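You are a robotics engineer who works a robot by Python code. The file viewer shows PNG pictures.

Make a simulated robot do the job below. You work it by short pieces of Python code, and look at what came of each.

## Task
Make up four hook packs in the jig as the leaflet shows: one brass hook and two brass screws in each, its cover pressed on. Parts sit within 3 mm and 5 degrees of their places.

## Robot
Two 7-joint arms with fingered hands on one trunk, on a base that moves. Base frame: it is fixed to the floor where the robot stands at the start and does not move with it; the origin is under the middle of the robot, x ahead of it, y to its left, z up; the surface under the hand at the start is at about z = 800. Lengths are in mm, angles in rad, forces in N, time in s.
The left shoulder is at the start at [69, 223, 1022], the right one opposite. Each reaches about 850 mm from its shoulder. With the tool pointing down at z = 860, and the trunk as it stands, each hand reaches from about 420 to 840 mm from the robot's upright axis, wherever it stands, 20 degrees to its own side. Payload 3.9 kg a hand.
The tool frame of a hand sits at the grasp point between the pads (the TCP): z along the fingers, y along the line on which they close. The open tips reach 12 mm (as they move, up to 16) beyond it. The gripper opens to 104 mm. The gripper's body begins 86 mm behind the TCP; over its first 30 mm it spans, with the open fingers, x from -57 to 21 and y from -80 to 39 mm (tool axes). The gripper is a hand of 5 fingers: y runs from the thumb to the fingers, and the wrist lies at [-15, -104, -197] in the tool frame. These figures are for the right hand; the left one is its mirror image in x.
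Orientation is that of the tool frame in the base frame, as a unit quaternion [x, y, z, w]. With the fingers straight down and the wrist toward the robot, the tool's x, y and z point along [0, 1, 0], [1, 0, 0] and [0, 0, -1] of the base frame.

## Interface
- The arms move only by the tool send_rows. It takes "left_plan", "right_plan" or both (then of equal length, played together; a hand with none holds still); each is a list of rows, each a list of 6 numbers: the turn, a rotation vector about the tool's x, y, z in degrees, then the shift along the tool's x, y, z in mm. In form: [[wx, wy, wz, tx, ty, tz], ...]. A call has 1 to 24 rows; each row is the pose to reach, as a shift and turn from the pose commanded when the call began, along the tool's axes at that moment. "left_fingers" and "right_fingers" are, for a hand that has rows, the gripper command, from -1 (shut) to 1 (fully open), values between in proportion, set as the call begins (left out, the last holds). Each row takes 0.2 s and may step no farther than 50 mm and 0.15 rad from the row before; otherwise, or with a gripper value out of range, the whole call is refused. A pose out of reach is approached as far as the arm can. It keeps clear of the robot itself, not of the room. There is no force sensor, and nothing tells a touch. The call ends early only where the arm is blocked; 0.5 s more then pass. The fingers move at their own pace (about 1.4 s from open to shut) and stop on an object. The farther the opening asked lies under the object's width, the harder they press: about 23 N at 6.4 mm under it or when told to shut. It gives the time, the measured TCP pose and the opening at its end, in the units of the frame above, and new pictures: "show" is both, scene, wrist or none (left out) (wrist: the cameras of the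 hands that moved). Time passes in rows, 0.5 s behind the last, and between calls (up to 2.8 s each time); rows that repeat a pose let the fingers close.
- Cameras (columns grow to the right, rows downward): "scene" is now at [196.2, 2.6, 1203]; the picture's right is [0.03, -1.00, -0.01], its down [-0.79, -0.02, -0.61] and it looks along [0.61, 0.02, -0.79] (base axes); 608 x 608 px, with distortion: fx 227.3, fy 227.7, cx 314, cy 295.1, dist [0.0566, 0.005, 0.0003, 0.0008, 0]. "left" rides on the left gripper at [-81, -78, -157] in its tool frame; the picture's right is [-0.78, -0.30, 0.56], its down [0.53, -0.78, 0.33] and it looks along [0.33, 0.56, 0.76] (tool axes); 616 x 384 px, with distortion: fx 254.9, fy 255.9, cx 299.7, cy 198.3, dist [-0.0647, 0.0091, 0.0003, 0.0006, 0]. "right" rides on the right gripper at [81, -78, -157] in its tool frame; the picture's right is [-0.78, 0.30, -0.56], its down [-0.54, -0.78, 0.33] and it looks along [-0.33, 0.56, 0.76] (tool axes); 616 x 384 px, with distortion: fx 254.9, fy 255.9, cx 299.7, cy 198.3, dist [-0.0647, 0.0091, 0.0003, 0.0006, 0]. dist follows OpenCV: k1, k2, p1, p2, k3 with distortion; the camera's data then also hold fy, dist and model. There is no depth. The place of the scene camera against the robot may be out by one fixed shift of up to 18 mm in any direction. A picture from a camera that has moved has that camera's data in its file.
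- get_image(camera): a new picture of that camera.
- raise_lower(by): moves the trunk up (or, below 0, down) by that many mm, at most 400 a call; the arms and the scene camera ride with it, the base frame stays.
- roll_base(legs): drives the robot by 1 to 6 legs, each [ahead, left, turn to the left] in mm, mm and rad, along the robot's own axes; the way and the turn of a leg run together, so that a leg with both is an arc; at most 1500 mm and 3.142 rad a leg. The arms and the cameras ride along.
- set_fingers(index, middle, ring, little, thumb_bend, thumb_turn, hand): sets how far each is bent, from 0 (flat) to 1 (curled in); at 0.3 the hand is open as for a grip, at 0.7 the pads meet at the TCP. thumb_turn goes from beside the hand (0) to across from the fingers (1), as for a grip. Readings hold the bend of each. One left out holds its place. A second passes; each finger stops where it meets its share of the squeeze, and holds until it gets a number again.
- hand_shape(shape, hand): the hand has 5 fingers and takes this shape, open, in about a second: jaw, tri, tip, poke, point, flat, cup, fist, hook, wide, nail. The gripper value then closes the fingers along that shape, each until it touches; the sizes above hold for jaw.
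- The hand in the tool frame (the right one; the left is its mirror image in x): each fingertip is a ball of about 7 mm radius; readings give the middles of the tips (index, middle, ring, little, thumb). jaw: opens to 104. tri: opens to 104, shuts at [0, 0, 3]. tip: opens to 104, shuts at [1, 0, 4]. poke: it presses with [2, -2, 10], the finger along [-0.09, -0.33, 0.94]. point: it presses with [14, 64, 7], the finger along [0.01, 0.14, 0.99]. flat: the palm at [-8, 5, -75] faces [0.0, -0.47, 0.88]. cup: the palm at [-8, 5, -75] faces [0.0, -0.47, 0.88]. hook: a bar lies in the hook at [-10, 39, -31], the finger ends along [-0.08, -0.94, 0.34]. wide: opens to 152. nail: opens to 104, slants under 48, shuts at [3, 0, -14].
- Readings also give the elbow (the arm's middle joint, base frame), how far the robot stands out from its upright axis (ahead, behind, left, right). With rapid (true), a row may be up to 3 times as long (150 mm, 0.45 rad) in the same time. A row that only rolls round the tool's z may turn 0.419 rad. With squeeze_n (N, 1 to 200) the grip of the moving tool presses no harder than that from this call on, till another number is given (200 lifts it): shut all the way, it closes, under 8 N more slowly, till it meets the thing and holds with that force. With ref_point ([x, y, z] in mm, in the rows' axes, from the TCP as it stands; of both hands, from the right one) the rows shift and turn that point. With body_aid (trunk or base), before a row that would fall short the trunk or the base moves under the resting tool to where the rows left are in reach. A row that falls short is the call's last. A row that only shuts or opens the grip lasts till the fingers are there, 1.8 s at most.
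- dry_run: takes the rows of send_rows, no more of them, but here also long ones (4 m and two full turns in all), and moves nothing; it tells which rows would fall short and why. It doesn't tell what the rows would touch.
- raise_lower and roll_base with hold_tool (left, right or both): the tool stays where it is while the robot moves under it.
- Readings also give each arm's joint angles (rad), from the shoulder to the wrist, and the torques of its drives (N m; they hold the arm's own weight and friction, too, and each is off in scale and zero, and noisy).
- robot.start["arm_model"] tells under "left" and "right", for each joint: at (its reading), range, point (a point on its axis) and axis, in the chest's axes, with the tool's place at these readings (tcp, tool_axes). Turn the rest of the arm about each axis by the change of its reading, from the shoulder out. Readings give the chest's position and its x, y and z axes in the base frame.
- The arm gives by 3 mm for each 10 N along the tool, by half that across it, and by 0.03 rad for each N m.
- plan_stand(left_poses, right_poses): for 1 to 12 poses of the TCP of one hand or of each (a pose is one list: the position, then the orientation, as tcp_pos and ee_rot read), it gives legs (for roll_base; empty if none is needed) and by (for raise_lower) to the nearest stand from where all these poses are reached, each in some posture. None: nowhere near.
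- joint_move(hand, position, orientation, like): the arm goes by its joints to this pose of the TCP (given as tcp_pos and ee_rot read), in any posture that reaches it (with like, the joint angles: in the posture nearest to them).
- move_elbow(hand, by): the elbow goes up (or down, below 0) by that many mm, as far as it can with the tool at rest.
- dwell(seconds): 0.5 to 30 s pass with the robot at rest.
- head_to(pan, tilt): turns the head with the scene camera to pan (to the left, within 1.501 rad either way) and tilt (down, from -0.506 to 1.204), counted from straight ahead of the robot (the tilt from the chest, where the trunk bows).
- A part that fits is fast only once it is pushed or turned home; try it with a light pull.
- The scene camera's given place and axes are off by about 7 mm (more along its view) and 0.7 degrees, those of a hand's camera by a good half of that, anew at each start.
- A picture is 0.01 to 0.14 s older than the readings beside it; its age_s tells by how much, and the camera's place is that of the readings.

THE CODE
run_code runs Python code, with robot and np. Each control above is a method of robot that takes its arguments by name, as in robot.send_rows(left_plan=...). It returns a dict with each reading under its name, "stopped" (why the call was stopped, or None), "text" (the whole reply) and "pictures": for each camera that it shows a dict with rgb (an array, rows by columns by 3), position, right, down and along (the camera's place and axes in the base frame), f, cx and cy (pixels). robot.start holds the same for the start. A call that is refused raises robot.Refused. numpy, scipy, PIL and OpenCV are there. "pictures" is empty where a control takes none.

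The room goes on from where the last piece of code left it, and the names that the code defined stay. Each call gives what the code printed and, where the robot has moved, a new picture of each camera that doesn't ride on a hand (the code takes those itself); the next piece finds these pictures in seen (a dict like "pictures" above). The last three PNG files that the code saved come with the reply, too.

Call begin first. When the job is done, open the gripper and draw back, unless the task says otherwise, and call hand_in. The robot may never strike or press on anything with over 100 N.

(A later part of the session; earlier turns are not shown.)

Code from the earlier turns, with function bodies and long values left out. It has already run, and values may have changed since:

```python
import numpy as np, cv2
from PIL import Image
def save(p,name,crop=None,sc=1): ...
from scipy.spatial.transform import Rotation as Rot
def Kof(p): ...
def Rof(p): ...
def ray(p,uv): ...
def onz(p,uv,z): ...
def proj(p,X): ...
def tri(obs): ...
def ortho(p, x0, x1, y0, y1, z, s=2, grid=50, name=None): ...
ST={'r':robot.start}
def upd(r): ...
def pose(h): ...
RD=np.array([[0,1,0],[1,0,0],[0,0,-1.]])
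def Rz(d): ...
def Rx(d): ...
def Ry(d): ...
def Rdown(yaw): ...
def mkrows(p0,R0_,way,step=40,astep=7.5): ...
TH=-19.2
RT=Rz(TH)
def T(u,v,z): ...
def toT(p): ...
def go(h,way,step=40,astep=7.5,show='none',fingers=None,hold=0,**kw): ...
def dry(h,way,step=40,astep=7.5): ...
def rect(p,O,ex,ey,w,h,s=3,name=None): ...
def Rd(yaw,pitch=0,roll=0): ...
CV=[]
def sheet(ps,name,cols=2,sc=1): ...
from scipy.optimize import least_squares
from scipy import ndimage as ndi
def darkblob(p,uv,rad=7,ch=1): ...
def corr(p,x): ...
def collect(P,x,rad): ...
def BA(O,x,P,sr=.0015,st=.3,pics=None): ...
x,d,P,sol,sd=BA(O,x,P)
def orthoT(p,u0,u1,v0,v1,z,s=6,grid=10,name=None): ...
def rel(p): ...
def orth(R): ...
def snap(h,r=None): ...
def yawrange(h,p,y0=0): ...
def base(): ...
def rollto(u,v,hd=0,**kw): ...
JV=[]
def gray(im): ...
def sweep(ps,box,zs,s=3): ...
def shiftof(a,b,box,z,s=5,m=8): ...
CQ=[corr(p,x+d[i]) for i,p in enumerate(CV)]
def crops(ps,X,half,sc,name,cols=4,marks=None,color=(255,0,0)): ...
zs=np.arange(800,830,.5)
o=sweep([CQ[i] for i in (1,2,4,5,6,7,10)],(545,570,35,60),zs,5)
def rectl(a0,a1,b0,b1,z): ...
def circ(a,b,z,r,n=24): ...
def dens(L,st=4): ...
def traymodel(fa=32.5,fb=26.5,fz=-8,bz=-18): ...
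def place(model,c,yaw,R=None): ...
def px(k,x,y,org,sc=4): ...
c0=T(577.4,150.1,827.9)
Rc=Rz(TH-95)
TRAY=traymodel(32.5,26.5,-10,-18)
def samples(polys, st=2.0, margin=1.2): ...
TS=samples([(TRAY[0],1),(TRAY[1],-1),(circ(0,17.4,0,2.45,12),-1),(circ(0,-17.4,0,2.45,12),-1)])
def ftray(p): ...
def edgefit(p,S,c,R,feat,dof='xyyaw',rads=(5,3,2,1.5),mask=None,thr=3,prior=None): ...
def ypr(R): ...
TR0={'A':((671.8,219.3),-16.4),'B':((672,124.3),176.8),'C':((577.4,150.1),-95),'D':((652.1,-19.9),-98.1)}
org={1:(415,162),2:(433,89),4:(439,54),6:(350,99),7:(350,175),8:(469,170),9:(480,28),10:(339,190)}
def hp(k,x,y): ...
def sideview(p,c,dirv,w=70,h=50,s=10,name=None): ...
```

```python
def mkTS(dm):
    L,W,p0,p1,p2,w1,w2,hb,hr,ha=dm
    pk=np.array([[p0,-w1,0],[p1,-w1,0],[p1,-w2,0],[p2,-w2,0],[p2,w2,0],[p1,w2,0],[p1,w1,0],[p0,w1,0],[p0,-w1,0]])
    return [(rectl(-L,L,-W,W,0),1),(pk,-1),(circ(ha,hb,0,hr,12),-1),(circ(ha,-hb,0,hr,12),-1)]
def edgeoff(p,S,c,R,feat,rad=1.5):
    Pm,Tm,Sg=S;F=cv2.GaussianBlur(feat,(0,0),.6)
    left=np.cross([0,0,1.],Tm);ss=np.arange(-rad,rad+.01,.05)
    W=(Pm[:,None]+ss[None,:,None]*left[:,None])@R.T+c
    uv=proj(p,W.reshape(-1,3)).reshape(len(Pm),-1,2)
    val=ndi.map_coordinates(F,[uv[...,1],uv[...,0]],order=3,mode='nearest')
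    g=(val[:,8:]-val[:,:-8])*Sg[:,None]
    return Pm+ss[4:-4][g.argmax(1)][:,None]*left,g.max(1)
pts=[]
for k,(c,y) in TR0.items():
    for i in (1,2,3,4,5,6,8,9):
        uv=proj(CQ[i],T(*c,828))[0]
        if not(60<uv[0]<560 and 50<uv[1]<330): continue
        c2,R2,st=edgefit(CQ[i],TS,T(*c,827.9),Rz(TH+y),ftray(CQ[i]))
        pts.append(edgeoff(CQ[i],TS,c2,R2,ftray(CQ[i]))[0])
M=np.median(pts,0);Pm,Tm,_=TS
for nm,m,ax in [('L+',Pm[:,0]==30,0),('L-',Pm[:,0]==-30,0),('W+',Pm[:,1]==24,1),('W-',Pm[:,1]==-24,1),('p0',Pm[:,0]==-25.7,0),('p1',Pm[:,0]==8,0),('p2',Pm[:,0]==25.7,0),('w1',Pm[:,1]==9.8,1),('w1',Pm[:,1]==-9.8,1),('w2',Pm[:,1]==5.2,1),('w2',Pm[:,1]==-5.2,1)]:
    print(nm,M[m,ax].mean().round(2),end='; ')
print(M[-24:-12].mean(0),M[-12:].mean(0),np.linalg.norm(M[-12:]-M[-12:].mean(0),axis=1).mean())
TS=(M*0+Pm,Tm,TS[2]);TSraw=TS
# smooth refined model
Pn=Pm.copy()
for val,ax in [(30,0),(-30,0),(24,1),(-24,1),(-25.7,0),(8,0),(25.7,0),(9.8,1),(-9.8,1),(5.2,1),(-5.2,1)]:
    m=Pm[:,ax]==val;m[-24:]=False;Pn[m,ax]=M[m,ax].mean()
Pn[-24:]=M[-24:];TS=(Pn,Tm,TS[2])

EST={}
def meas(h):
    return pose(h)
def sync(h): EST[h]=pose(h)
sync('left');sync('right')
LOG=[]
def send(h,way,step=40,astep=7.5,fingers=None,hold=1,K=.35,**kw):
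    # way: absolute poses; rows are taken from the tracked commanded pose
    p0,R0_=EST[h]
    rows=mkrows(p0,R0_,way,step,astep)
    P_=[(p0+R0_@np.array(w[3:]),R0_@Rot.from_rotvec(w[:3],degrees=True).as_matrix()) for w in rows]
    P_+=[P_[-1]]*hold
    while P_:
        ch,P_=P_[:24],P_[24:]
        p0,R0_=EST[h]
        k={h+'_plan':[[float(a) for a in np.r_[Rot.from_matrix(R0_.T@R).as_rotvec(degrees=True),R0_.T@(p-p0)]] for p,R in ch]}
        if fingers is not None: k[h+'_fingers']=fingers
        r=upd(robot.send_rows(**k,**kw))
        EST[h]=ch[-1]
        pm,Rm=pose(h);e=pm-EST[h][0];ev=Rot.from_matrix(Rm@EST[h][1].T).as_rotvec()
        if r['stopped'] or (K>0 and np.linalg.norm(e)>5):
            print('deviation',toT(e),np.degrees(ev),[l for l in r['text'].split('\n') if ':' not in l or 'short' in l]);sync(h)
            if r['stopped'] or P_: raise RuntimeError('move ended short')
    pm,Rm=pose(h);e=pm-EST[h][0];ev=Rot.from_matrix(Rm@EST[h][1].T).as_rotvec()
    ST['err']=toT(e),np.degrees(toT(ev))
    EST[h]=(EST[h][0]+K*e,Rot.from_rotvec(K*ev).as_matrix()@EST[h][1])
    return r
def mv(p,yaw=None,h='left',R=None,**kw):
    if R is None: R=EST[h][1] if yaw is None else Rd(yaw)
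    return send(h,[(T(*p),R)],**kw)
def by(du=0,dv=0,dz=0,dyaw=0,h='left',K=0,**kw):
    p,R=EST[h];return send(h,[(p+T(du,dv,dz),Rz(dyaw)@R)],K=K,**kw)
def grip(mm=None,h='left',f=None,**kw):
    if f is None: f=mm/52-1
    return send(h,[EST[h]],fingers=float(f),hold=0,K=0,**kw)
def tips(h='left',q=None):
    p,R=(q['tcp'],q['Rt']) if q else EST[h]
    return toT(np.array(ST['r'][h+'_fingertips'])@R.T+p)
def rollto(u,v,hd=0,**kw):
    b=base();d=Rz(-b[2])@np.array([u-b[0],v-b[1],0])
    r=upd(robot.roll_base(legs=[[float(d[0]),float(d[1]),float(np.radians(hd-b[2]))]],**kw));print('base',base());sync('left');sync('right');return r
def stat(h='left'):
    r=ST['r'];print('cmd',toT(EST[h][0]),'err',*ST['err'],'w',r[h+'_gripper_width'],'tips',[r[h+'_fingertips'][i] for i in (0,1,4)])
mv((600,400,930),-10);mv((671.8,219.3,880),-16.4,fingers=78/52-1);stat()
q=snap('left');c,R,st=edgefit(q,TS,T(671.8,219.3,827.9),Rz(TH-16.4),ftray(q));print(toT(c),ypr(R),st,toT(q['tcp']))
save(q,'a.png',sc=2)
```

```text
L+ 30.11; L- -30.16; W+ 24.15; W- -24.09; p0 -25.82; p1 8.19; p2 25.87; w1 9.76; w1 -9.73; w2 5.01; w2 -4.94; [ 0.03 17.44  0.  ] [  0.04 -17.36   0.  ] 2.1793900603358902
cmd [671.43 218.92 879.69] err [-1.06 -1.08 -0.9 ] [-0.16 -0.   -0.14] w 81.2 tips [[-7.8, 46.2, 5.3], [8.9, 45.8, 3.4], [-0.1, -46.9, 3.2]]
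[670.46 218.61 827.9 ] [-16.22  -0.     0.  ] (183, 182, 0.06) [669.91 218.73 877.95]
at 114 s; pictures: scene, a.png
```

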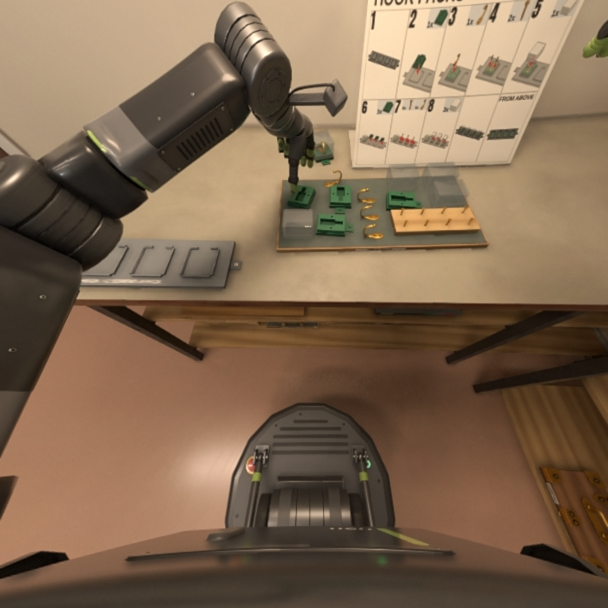

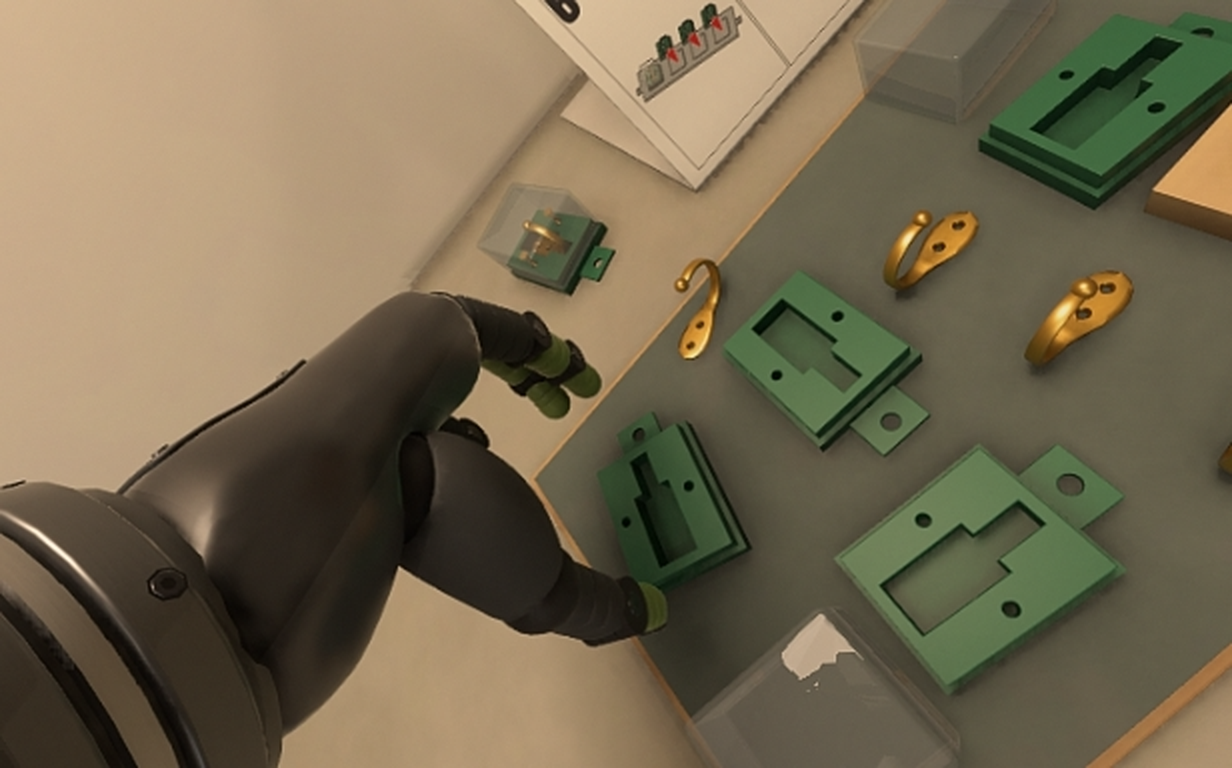

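```python
def zoom(q,X,half=80,sc=5,marks=None,name='a.png',color=(255,0,0)):
    crops([q],X,half,sc,name,1,marks,color)
def ballmarks(q,h='left',idx=(0,1,4),r=7):
    out=[]
    for i in idx:
        X=q['tcp']+q['Rt']@np.array(ST['r'][h+'_fingertips'][i]);dv=X-q['position'];dv/=np.linalg.norm(dv)
        e1=np.cross(dv,[0,0,1.]);e1/=np.linalg.norm(e1);e2=np.cross(dv,e1);t=np.linspace(0,2*np.pi,25)
        out.append(X+r*(np.cos(t)[:,None]*e1+np.sin(t)[:,None]*e2))
    return out
mv((671,218.8,850),step=20);mv((671,218.8,829),step=10);stat()
q=snap('left');c,R,st=edgefit(q,TS,T(670.5,218.6,827.9),Rz(TH-16.4),ftray(q));print(toT(c),ypr(R),st,toT(q['tcp']))
c6,R6,st=edgefit(q,TS,c,R,ftray(q),'6');print(toT(c6),ypr(R6),st,(c6-q['tcp'])@q['Rt'])
zoom(q,q['tcp'],100,5,place(TRAY[:4],c,0,R)+ballmarks(q))
```

```text
cmd [671.29 218.99 829.28] err [0.83 0.54 0.8 ] [-0.07 -0.   -0.06] w 81.2 tips [[-7.8, 46.2, 5.3], [8.9, 45.8, 3.4], [-0.1, -46.9, 3.2]]
[671.1  218.78 827.9 ] [-16.33  -0.     0.  ] (154, 152, 0.07) [671.7  219.79 828.07]
[671.43 218.94 827.32] [-16.33  -0.     0.  ] (153, 152, 0.06) [-0.89 -0.01  0.75]
at 117 s; pictures: scene, a.png
```

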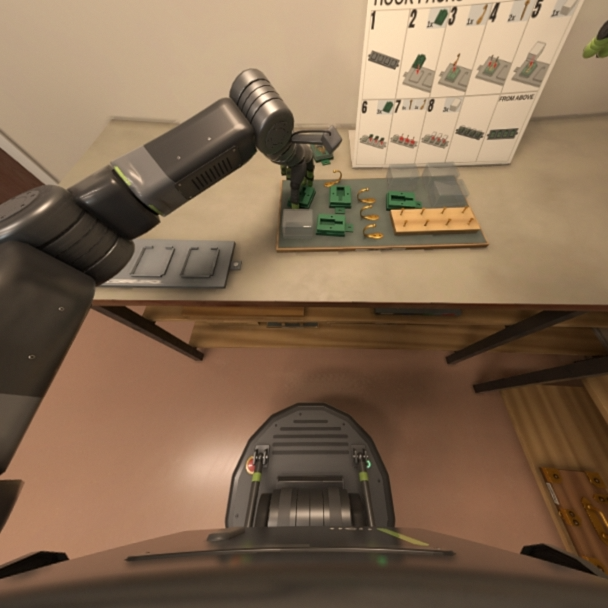

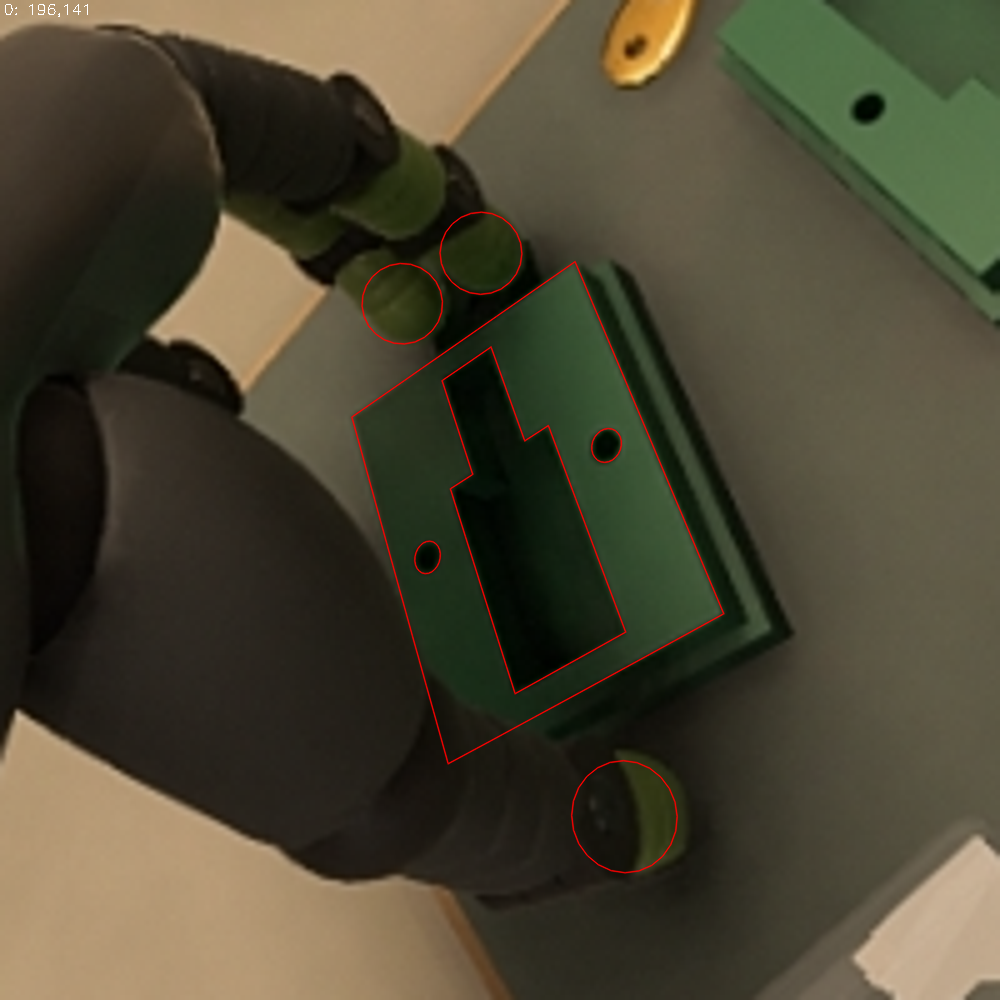

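```python
by(dz=-1)
grip(f=-1,squeeze_n=10);stat()
def intool(q,c,R): return (c-q['tcp'])@q['Rt'],q['Rt'].T@R
def fromtool(q,ct,Rt): return q['tcp']+q['Rt']@ct,q['Rt']@Rt
q=snap('left');c6,R6,st=edgefit(q,TS,c6,R6,ftray(q),'6');print(toT(c6),ypr(R6),st,intool(q,c6,R6)[0])
H=intool(q,c6,R6)
by(dz=30,step=8);stat()
q=snap('left');c6,R6,st=edgefit(q,TS,*fromtool(q,*H),ftray(q),'6');print(toT(c6),ypr(R6),st,intool(q,c6,R6)[0])
H=intool(q,c6,R6)
zoom(q,q['tcp'],100,5,place(TRAY[:4],c6,0,R6)+ballmarks(q))
```

```text
cmd [671.29 218.99 828.28] err [ 0.26 -0.06  0.72] [-0.04 -0.   -0.04] w 57.3 tips [[-9.5, 34.5, 4.0], [8.7, 34.3, 3.9], [-0.2, -37.6, 3.2]]
[669.88 219.21 828.82] [-15.52   0.26   0.34] (145, 143, 0.07) [-1.61 -1.58  0.1 ]
cmd [671.29 218.99 858.28] err [ 0.89  0.26 -1.18] [-0.04 -0.   -0.04] w 53.7 tips [[-9.0, 33.2, 4.1], [9.3, 33.4, 3.7], [-0.6, -36.6, 3.4]]
[670.53 218.41 855.56] [-16.69   2.06  -3.9 ] (138, 137, 0.07) [-1.2  -1.23  0.94]
at 120 s; pictures: scene, a.png
```

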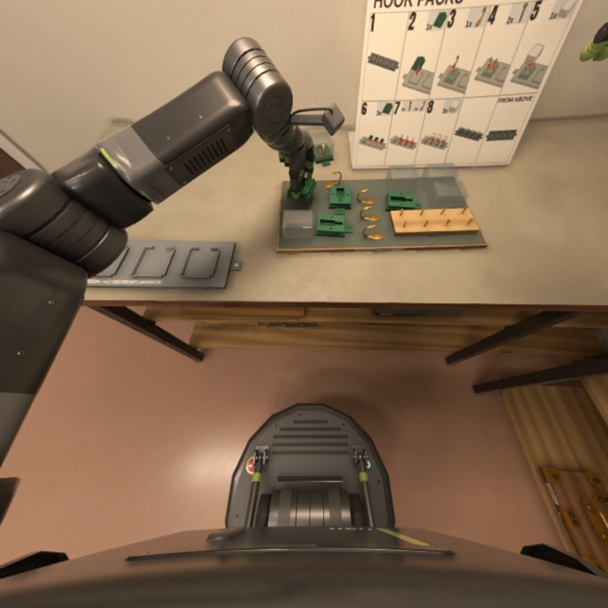

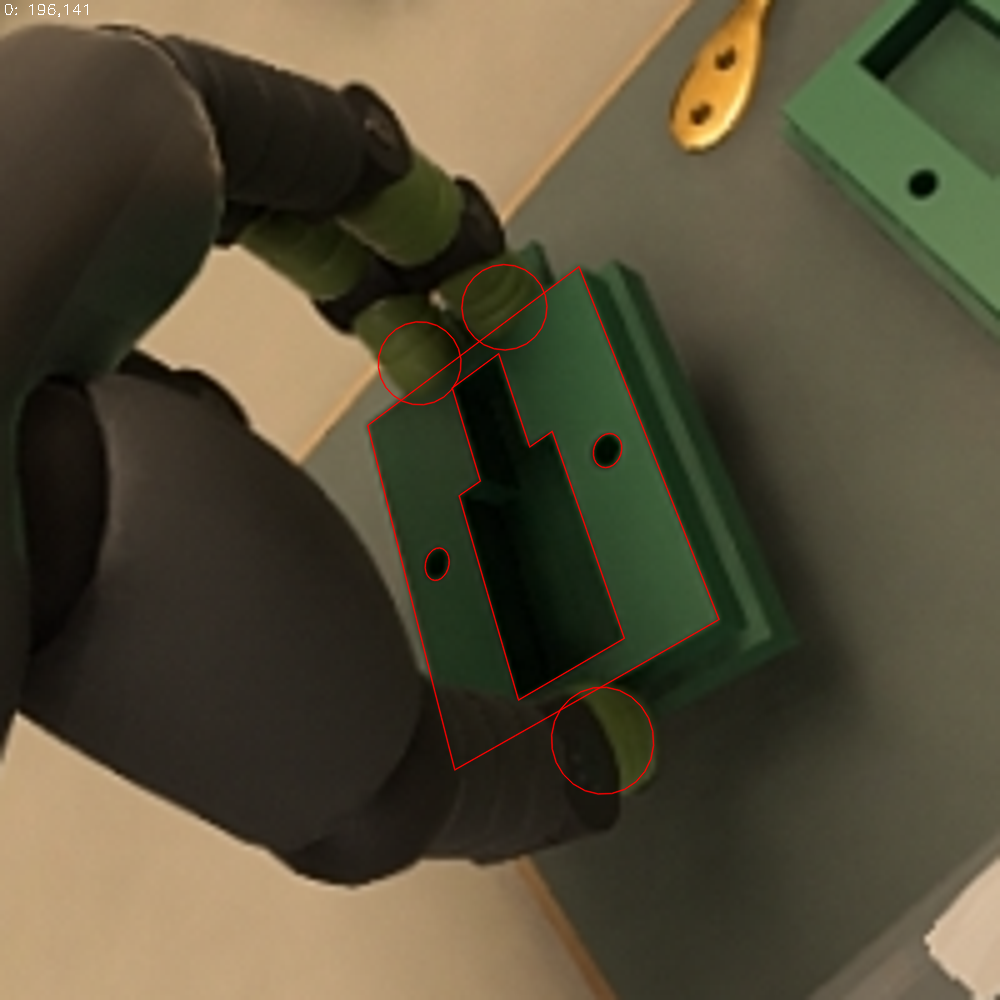

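```python
NEST=[rectl(-34,34,28,31,0),rectl(-34,34,-31,-28,0),rectl(-37,-34,-28,28,0),rectl(34,37,14,28,0),rectl(34,37,-28,-14,0)]
NS=samples([(L,1) for L in NEST])
def fgray(p): return p['rgb'].astype(np.float32).mean(2)
N0=[(482.3,708.3),(481.3,614.2),(480.4,520),(479.4,426)]
for k,n in enumerate(N0):
    for i,p in enumerate(JV[:7]):
        uv=proj(p,T(*n,813))[0]
        if not(340<uv[0]<560 and 50<uv[1]<330): continue
        c2,R2,st=edgefit(p,NS,T(*n,813),Rz(TH-.6),fgray(p),rads=(3,2,1.5),thr=5);print(k,i,toT(c2),ypr(R2)[0].round(2),st)
def toolfor(H,c,R):
    Rt=R@H[1].T;return c-Rt@H[0],Rt
by(dz=50,step=25)
pt,Rt_=toolfor(H,T(482.3,709,826+25),Rz(TH-.6))
send('left',[(T(560,400,915),EST['left'][1]),(pt+[0,0,60],Rt_)],step=35);send('left',[(pt,Rt_)],step=20);stat()
q=snap('left');c6,R6,st=edgefit(q,TS,*fromtool(q,*H),ftray(q),'6');print(toT(c6),ypr(R6),st,intool(q,c6,R6)[0])
H=intool(q,c6,R6)
cn,Rn,st=edgefit(q,NS,T(*N0[0],813),Rz(TH-.6),fgray(q),rads=(3,2,1.5),thr=5);print(toT(cn),ypr(Rn),st)
zoom(q,q['tcp']+[0,0,-20],110,5,place(TRAY[:4],c6,0,R6)+place(NEST,cn,0,Rn))
```

```text
0 0 [483.51 707.57 813.  ] -0.69 (120, 90, 0.14)
0 1 [480.32 708.11 813.  ] -0.66 (130, 126, 0.05)
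0 6 [480.72 707.59 813.  ] -0.79 (147, 137, 0.13)
1 0 [482.23 612.93 813.  ] -0.66 (88, 88, 0.05)
1 1 [479.24 614.12 813.  ] -0.65 (165, 141, 0.14)
1 2 [479.51 612.69 813.  ] -0.77 (129, 120, 0.05)
1 6 [479.34 613.13 813.  ] -0.75 (117, 116, 0.04)
2 1 [478.16 520.27 813.  ] -0.53 (153, 116, 0.1)
2 2 [478.2  518.46 813.  ] -0.69 (159, 121, 0.09)
2 3 [478.29 518.25 813.  ] -0.77 (130, 120, 0.05)
3 2 [481.41 428.07 813.  ] -0.9 (137, 111, 0.17)
3 3 [477.09 427.39 813.  ] -0.77 (134, 118, 0.1)
cmd [482.82 710.55 851.83] err [-1.95  1.2  -0.66] [ 0.09  0.2  -0.  ] w 0.0 tips [[-8.5, 1.9, 3.5], [9.5, 2.2, 3.4], [-0.1, -3.6, 1.8]]
[479.63 710.18 851.76] [-16.04 -20.74   2.79] (42, 35, 0.15) [-2.4  -4.15 -1.87]
[481.84 706.44 813.  ] [-0.71 -0.    0.  ] (76, 61, 0.06)
at 128 s; pictures: scene, a.png
```

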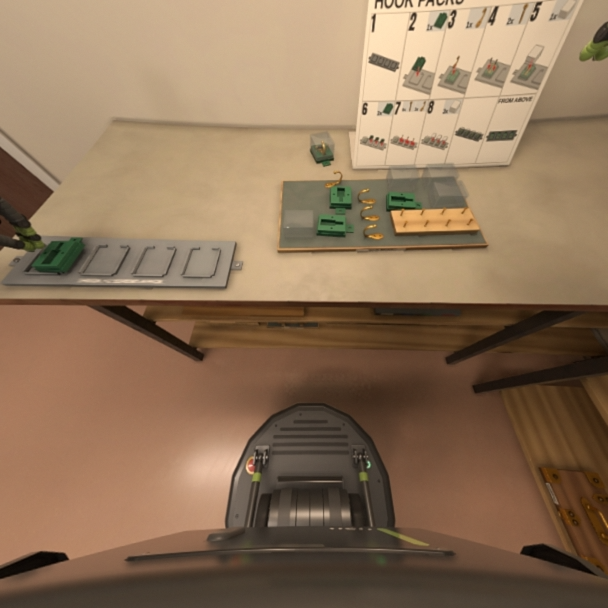

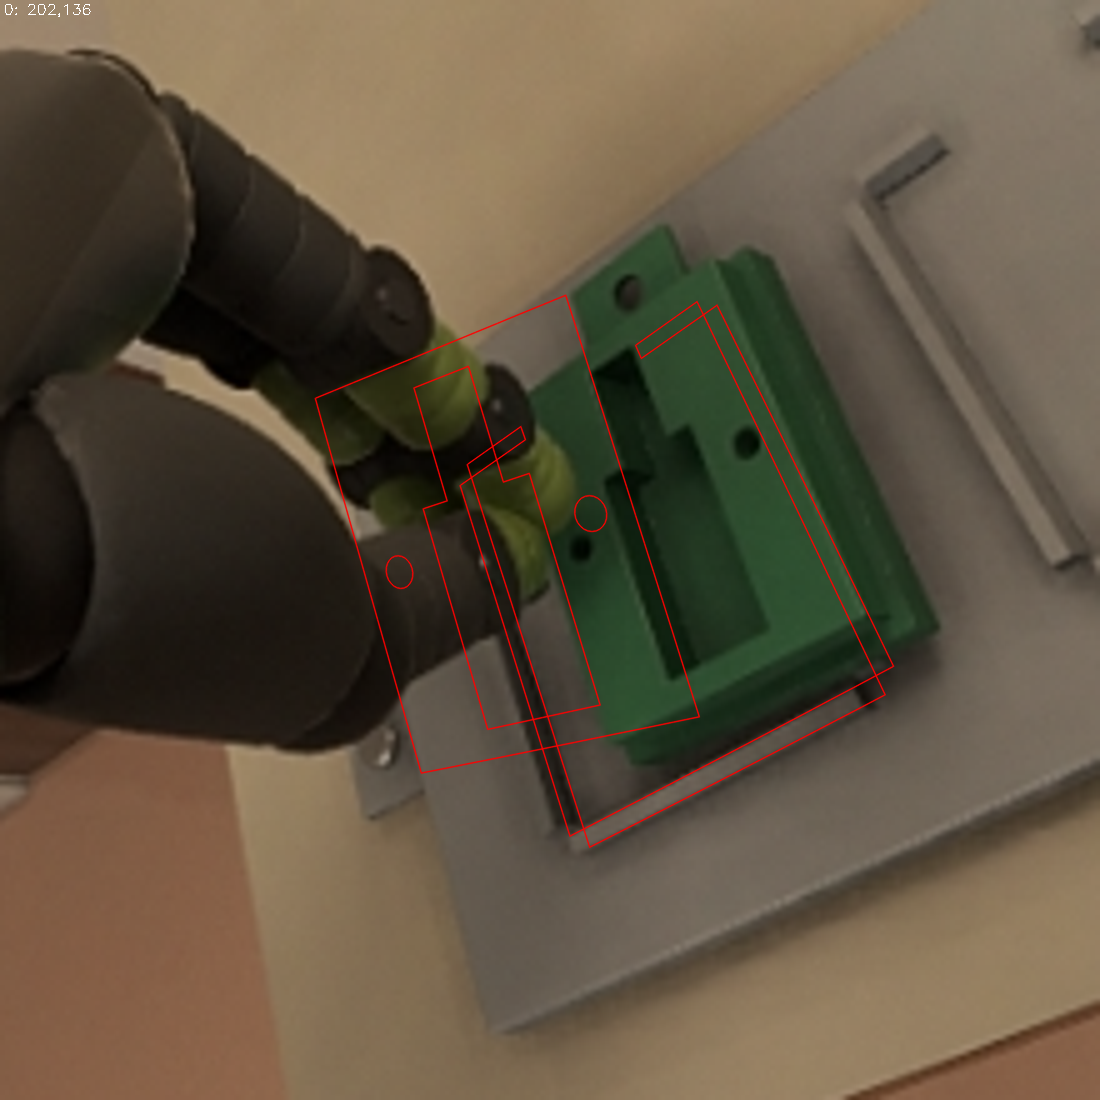

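```python
mv((490,720,900),-0.6)
q=snap('left');Q1=q
c6,R6,st=edgefit(q,TS,T(490,693,831),Rz(TH),ftray(q),'xyyaw',rads=(10,8,5,3));c6,R6,st=edgefit(q,TS,c6,R6,ftray(q),'6');print(toT(c6),ypr(R6),st)
zoom(q,c6,80,5,place(TRAY[:4],c6,0,R6),'a.png')
print(dry('left',[(T(480,400,1000),Rd(-45)),(T(430,230,1100),Rd(-90))])['text'])
```

```text
[480.97 690.42 831.13] [-4.32 -2.02 -7.83] (194, 194, 0.08)
every row is in reach
left fingertips at the last pose, as now bent (base frame): [[473.0, 76.0, 1094.0], [490.0, 70.0, 1095.0], [507.0, 70.0, 1164.0], [518.0, 68.0, 1168.0], [483.0, 79.0, 1096.0]]
at 129 s; pictures: scene, a.png
```

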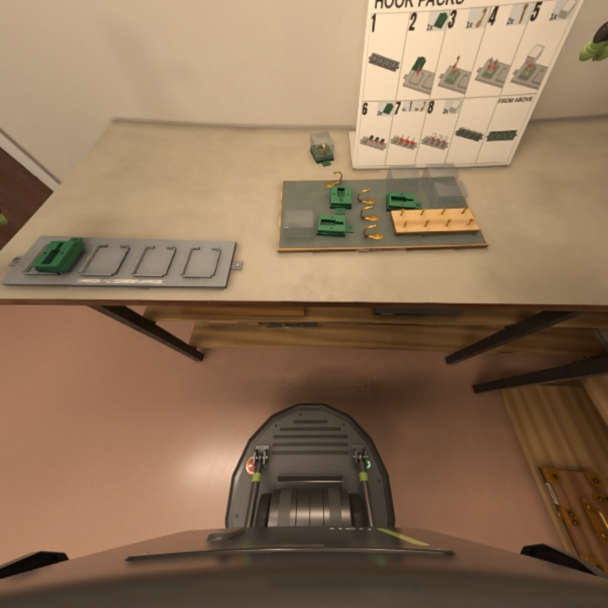

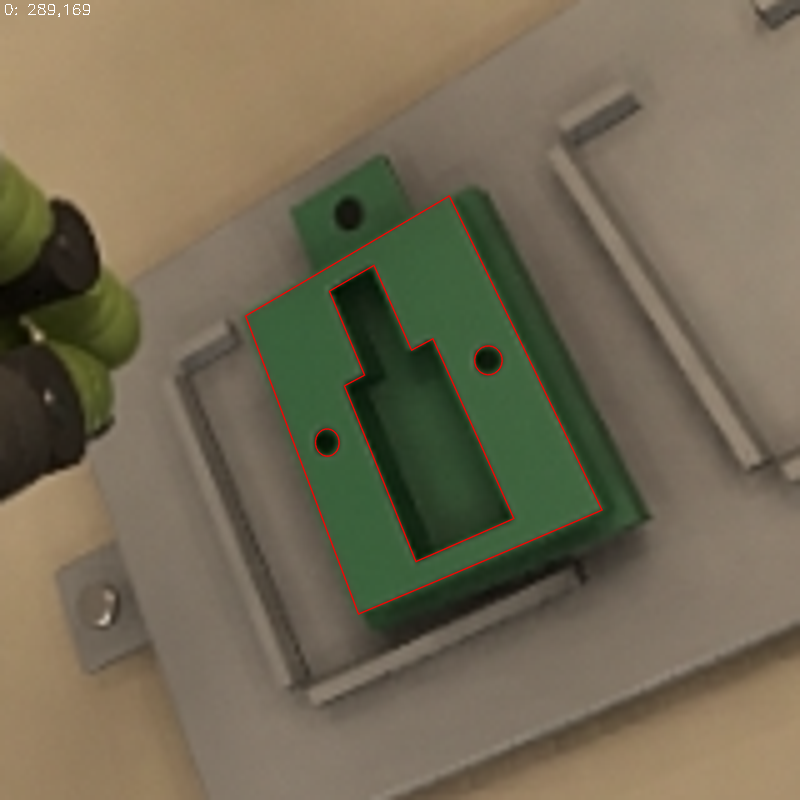

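```python
send('left',[(T(480,500,1000),Rd(-45)),(T(420,200,1100),Rd(-90))])
r=upd(robot.head_to(pan=0.,tilt=0.2))
out=[]
for sh,ws in (('tri',(60,48)),('jaw',(48,)),('tip',(48,10)),('nail',(48,30,10))):
    upd(robot.hand_shape(shape=sh,hand='left'))
    for w in ws:
        grip(w,squeeze_n=200)
        p=robot.get_image(camera='scene')['pictures']['scene']
        print(sh,w,ST['r']['left_gripper_width'],[ST['r']['left_fingertips'][i] for i in (0,1,2,4)])
        c=EST['left'][0]
        im=rect(p,c+T(0,85,90),T(0,-1,0),np.array([0,0,-1.]),160,120,2.6)
        cv2.putText(im,f'{sh} {w}',(5,15),0,.6,(255,255,255),1);out.append(im)
sheet(out,'a.png',3)
```

```text
tri 60 59.1 [[-9.1, 36.2, 3.8], [9.3, 36.8, 4.4], [25.4, -7.3, -54.7], [-0.7, -37.5, 2.8]]
tri 48 48.0 [[-9.0, 31.4, 4.4], [8.2, 31.8, 4.1], [25.4, -7.3, -54.7], [-0.5, -32.2, 2.7]]
jaw 48 48.1 [[-6.4, 30.5, 3.7], [10.2, 31.2, 4.2], [27.2, 31.8, -0.3], [-0.7, -31.5, 2.4]]
tip 48 47.8 [[-0.7, 31.4, 4.0], [8.6, -4.0, -47.1], [25.2, -7.0, -54.9], [0.5, -32.2, 3.9]]
tip 10 9.5 [[-0.9, 12.3, 4.5], [8.6, -4.0, -47.1], [25.3, -7.1, -55.6], [0.7, -13.0, 3.1]]
nail 48 47.6 [[-0.7, 31.2, -14.5], [8.6, -4.0, -47.1], [26.1, -6.2, -54.3], [-1.1, -32.1, -13.5]]
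nail 30 30.1 [[-1.7, 21.6, -13.7], [8.6, -4.0, -47.1], [26.1, -6.2, -54.3], [-1.9, -22.8, -15.3]]
nail 10 7.7 [[-3.3, 11.0, -14.0], [8.6, -4.0, -47.1], [25.5, -8.0, -56.5], [-3.1, -12.6, -15.0]]
at 153 s; pictures: scene, a.png
```

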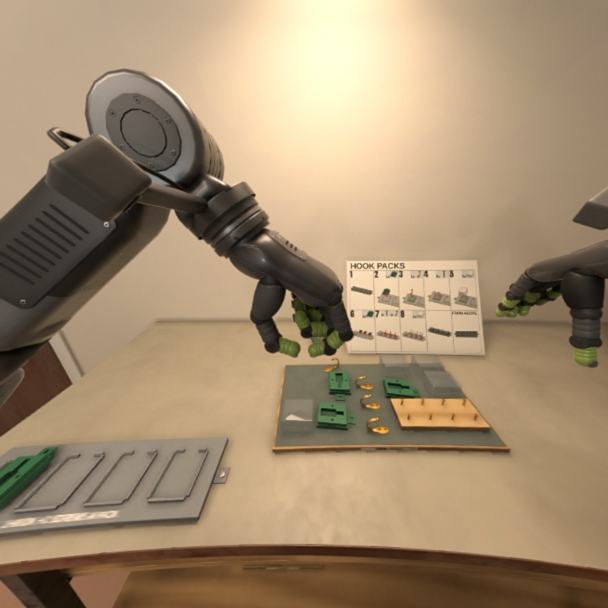

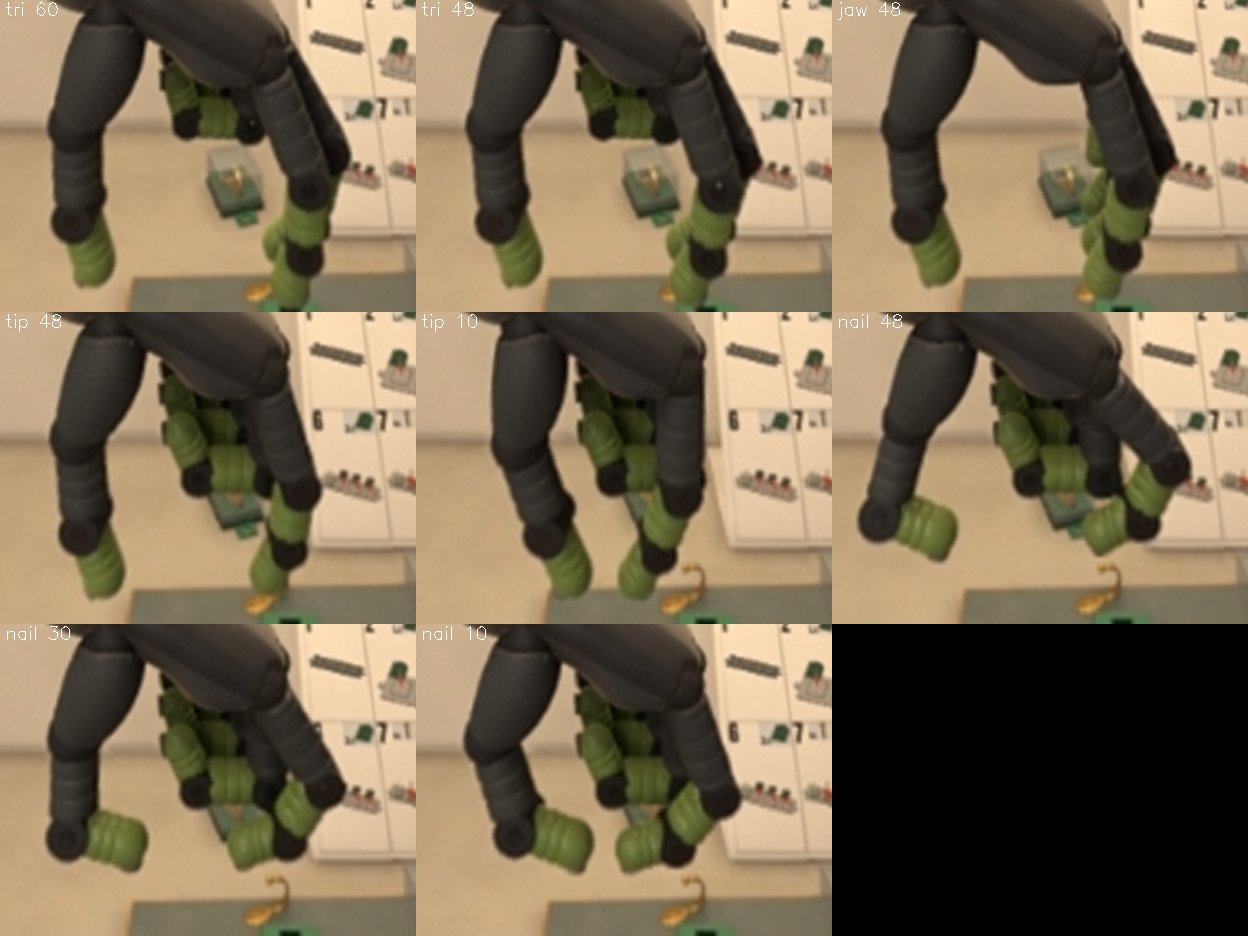

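```python
upd(robot.hand_shape(shape='tri',hand='left'));upd(robot.head_to(pan=0.3,tilt=0.85))
cA,RA=c6.copy(),R6.copy()
GR=RD.copy()   # tool axes in the tray frame for a grip along its length
def graspT(c,R,gy=0,depth=5.5):
    Rt=R@Rz(gy)@RD
    return c+R@np.array([0,0,3.6-depth])+Rt@np.array([0,.6,0]),Rt
pt,Rt_=graspT(cA,RA)
send('left',[(T(480,500,1000),Rd(-45)),(pt-Rt_[:,2]*70,Rt_)],fingers=76/52-1);send('left',[(pt-Rt_[:,2]*20,Rt_)],step=20)
def looktray(c,R,dof='6',rads=(5,3,2,1.5),h='left',pr=True):
    q=snap(h)
    if dof=='6': c,R,st=edgefit(q,TS,c,R,ftray(q),'xyyaw',rads=rads[:2]);rads=(3,2,1.5)
    c,R,st=edgefit(q,TS,c,R,ftray(q),dof,rads=rads)
    if pr: print('tray',toT(c),ypr(R),st,'in tool',intool(q,c,R)[0])
    return q,c,R
def servo(q,pt,Rt_,h='left',**kw):
    # relative move that takes the tool, as seen in picture q, to (pt,Rt_) given in that picture's world
    p,R=EST[h];dR=Rt_@q['Rt'].T
    return send(h,[(p+pt-q['tcp'],dR@R)],K=0,**kw)
q,c,R=looktray(cA,RA)
pt,Rt_=graspT(c,R);servo(q,pt,Rt_,step=8)
q,c,R=looktray(c,R);stat()
grip(f=-1,squeeze_n=6);by(dz=0,hold=2);stat()
q,c,R=looktray(c,R);H=intool(q,c,R)
by(dz=10,step=5)
for k in range(3):
    q,c,R=looktray(*fromtool(snap('left'),*H));H=intool(q,c,R);stat();upd(robot.dwell(seconds=2))
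zoom(q,q['tcp'],100,5,place(TRAY[:4],c,0,R)+ballmarks(q))
```

```text
tray [480.73 690.96 831.59] [-4.33 -2.24 -7.21] (178, 175, 0.08) in tool [ 0.68 -0.41 19.53]
tray [481.53 690.73 830.27] [-4.35 -1.21 -7.35] (158, 154, 0.11) in tool [ 0.41 -0.31 -1.92]
cmd [481.67 690.41 828.02] err [-0.74  0.8   1.88] [ 0.05 -0.12  0.18] w 76.1 tips [[-9.3, 44.1, 3.7], [8.5, 45.4, 3.7], [-0.1, -46.7, 3.2]]
cmd [481.67 690.41 828.02] err [-1.42  0.04  2.28] [ 0.05 -0.12  0.18] w 58.9 tips [[-9.4, 36.4, 4.0], [8.9, 35.8, 3.9], [0.0, -38.7, 2.6]]
tray [478.62 690.33 829.26] [-4.4  -2.05 -6.97] (157, 149, 0.1) in tool [ 0.17 -1.65  0.05]
tray [480.18 690.23 835.24] [-4.53 -1.83 -7.61] (150, 144, 0.11) in tool [ 0.09 -1.27  1.99]
cmd [481.67 690.41 838.02] err [ 0.09 -1.87 -0.32] [ 0.05 -0.12  0.18] w 56.4 tips [[-9.2, 34.0, 4.2], [9.3, 35.0, 3.9], [-0.3, -36.3, 2.8]]
tray [480.2  690.07 835.85] [-3.34 -1.16 -8.81] (152, 144, 0.11) in tool [-0.34 -1.32  1.21]
cmd [481.67 690.41 838.02] err [ 0.09 -1.87 -0.32] [ 0.05 -0.12  0.18] w 55.4 tips [[-9.2, 34.0, 4.2], [8.7, 33.5, 4.2], [-0.9, -36.5, 3.2]]
tray [480.24 690.7  835.32] [-4.37 -1.94 -8.95] (148, 142, 0.12) in tool [ 0.36 -1.33  1.65]
cmd [481.67 690.41 838.02] err [ 0.09 -1.87 -0.32] [ 0.05 -0.12  0.18] w 55.5 tips [[-9.2, 34.0, 4.2], [8.7, 33.5, 4.2], [0.2, -36.8, 1.9]]
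at 171 s; pictures: scene, a.png
```

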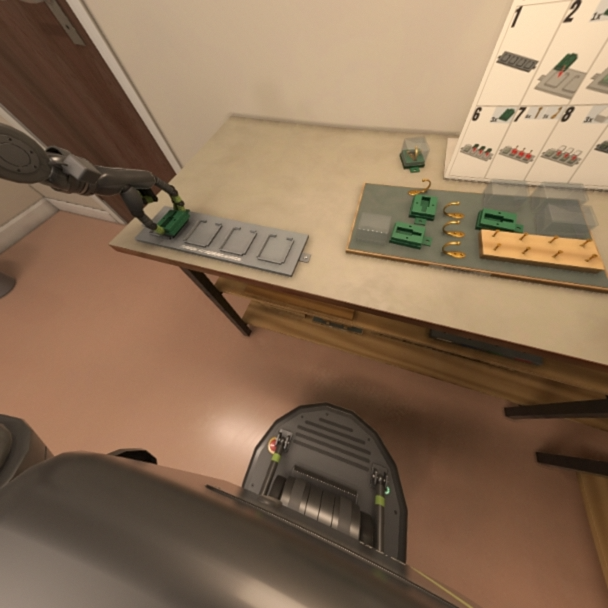

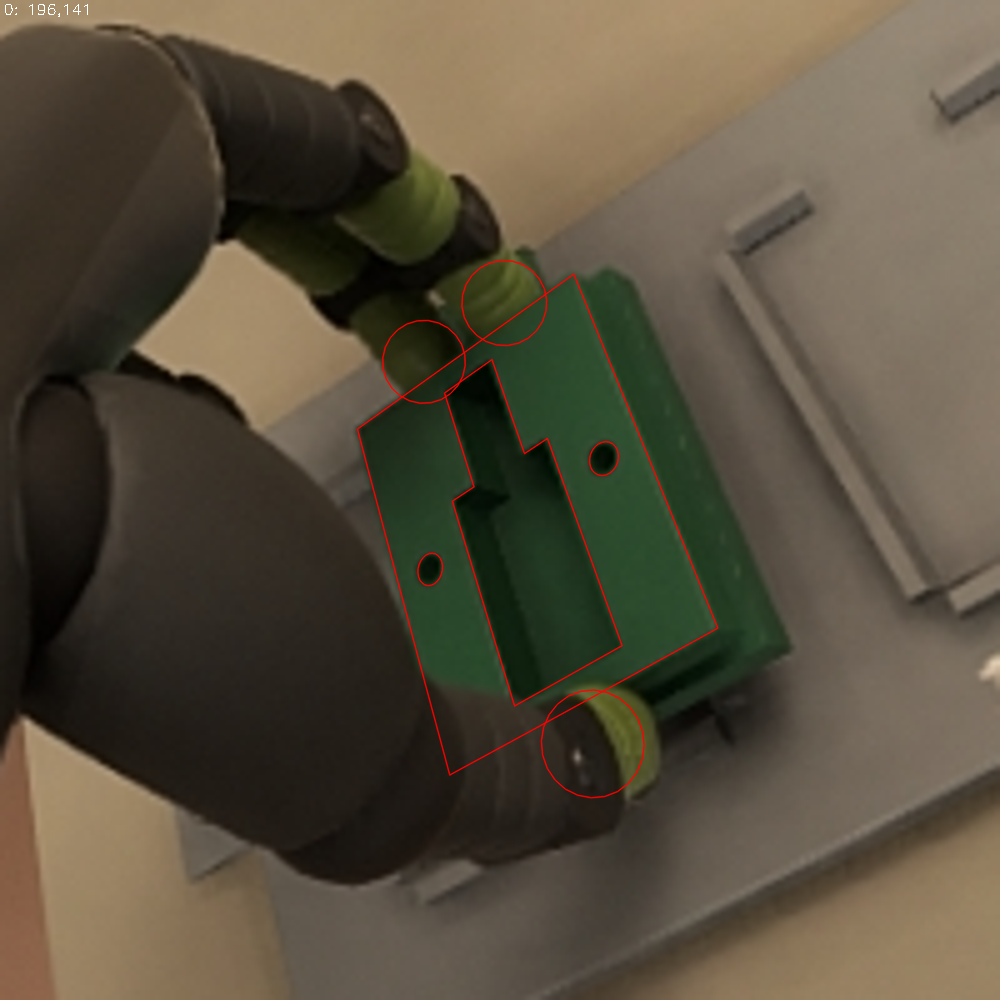

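```python
q,c,R=looktray(c,R);H=intool(q,c,R)
pt,Rt_=toolfor(H,T(480.8,707.7,826+9),Rz(TH-.7))
servo(q,pt,Rt_,step=10,astep=3)
q=snap('left');q,c,R=looktray(*fromtool(q,*H));H=intool(q,c,R)
def looknest(q,k,mask=None):
    cn,Rn,st=edgefit(q,NS,T(*N0[k],813),Rz(TH-.7),fgray(q),rads=(3,2,1.5),thr=4,mask=mask);print('nest',k,toT(cn),ypr(Rn)[0].round(2),st);return cn,Rn
def nongray(q):
    im=q['rgb'].astype(float);m=(im[...,1]>im[...,0]*.98)|(im[...,2]<.6*im[...,1])
    return ndi.binary_dilation(m,iterations=2)
N0=[(480.8,707.7),(479.6,613.6),(478.4,519.5),(477.2,425.4)]
cn,Rn=looknest(q,0,nongray(q));cn1,Rn1=looknest(q,1,nongray(q));stat()
zoom(q,q['tcp']+T(0,-30,-20),130,4,place(TRAY,c,0,R)+place(NEST,cn,0,Rn)+place(NEST,cn1,0,Rn1))
```

```text
tray [480.25 690.71 835.3 ] [-4.33 -1.97 -8.96] (147, 141, 0.12) in tool [ 0.37 -1.33  1.66]
tray [481.08 708.64 834.54] [-0.36 -0.43  0.37] (142, 139, 0.09) in tool [ 0.21 -1.27  1.82]
nest 0 [479.96 706.8  813.  ] -0.63 (92, 91, 0.06)
nest 1 [478.72 613.01 813.  ] -0.66 (131, 121, 0.07)
cmd [482.3  707.21 837.63] err [-0.8   0.92 -0.53] [ 0.2  -0.2   0.13] w 56.2 tips [[-9.2, 34.0, 4.2], [8.7, 33.5, 4.2], [0.2, -36.8, 1.9]]
at 172 s; pictures: scene, a.png
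```

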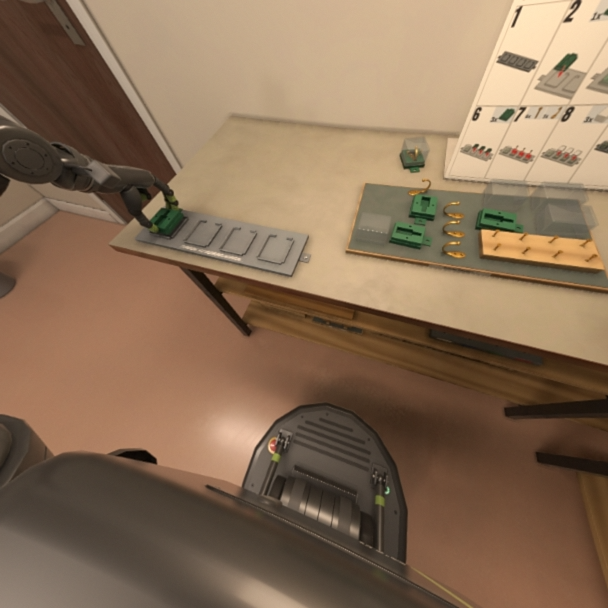

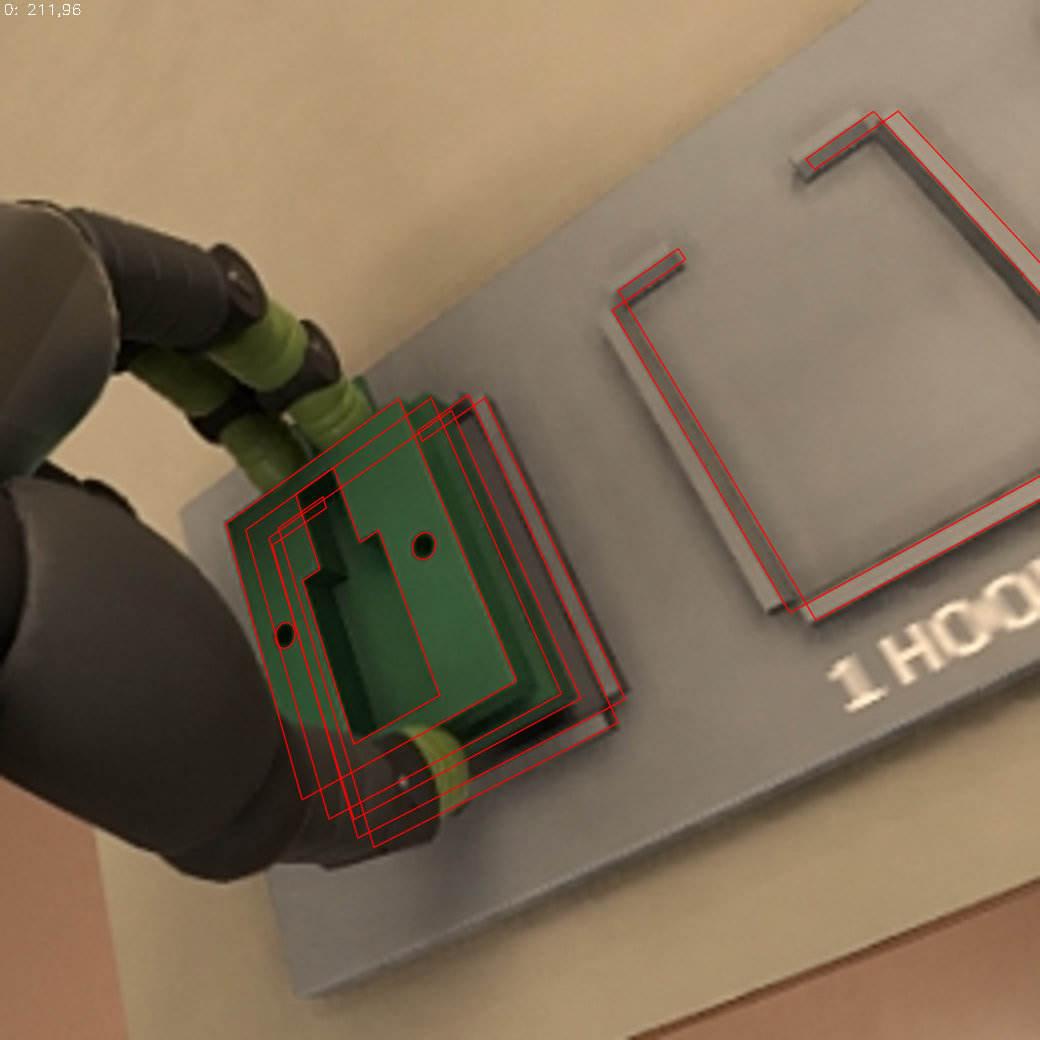

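```python
sheet([orthoT(p,435,525,570,660,813,7,5) for p in (JV[0],JV[1],JV[2],q)],'a.png')
```

```text
at 172 s; pictures: a.png
```

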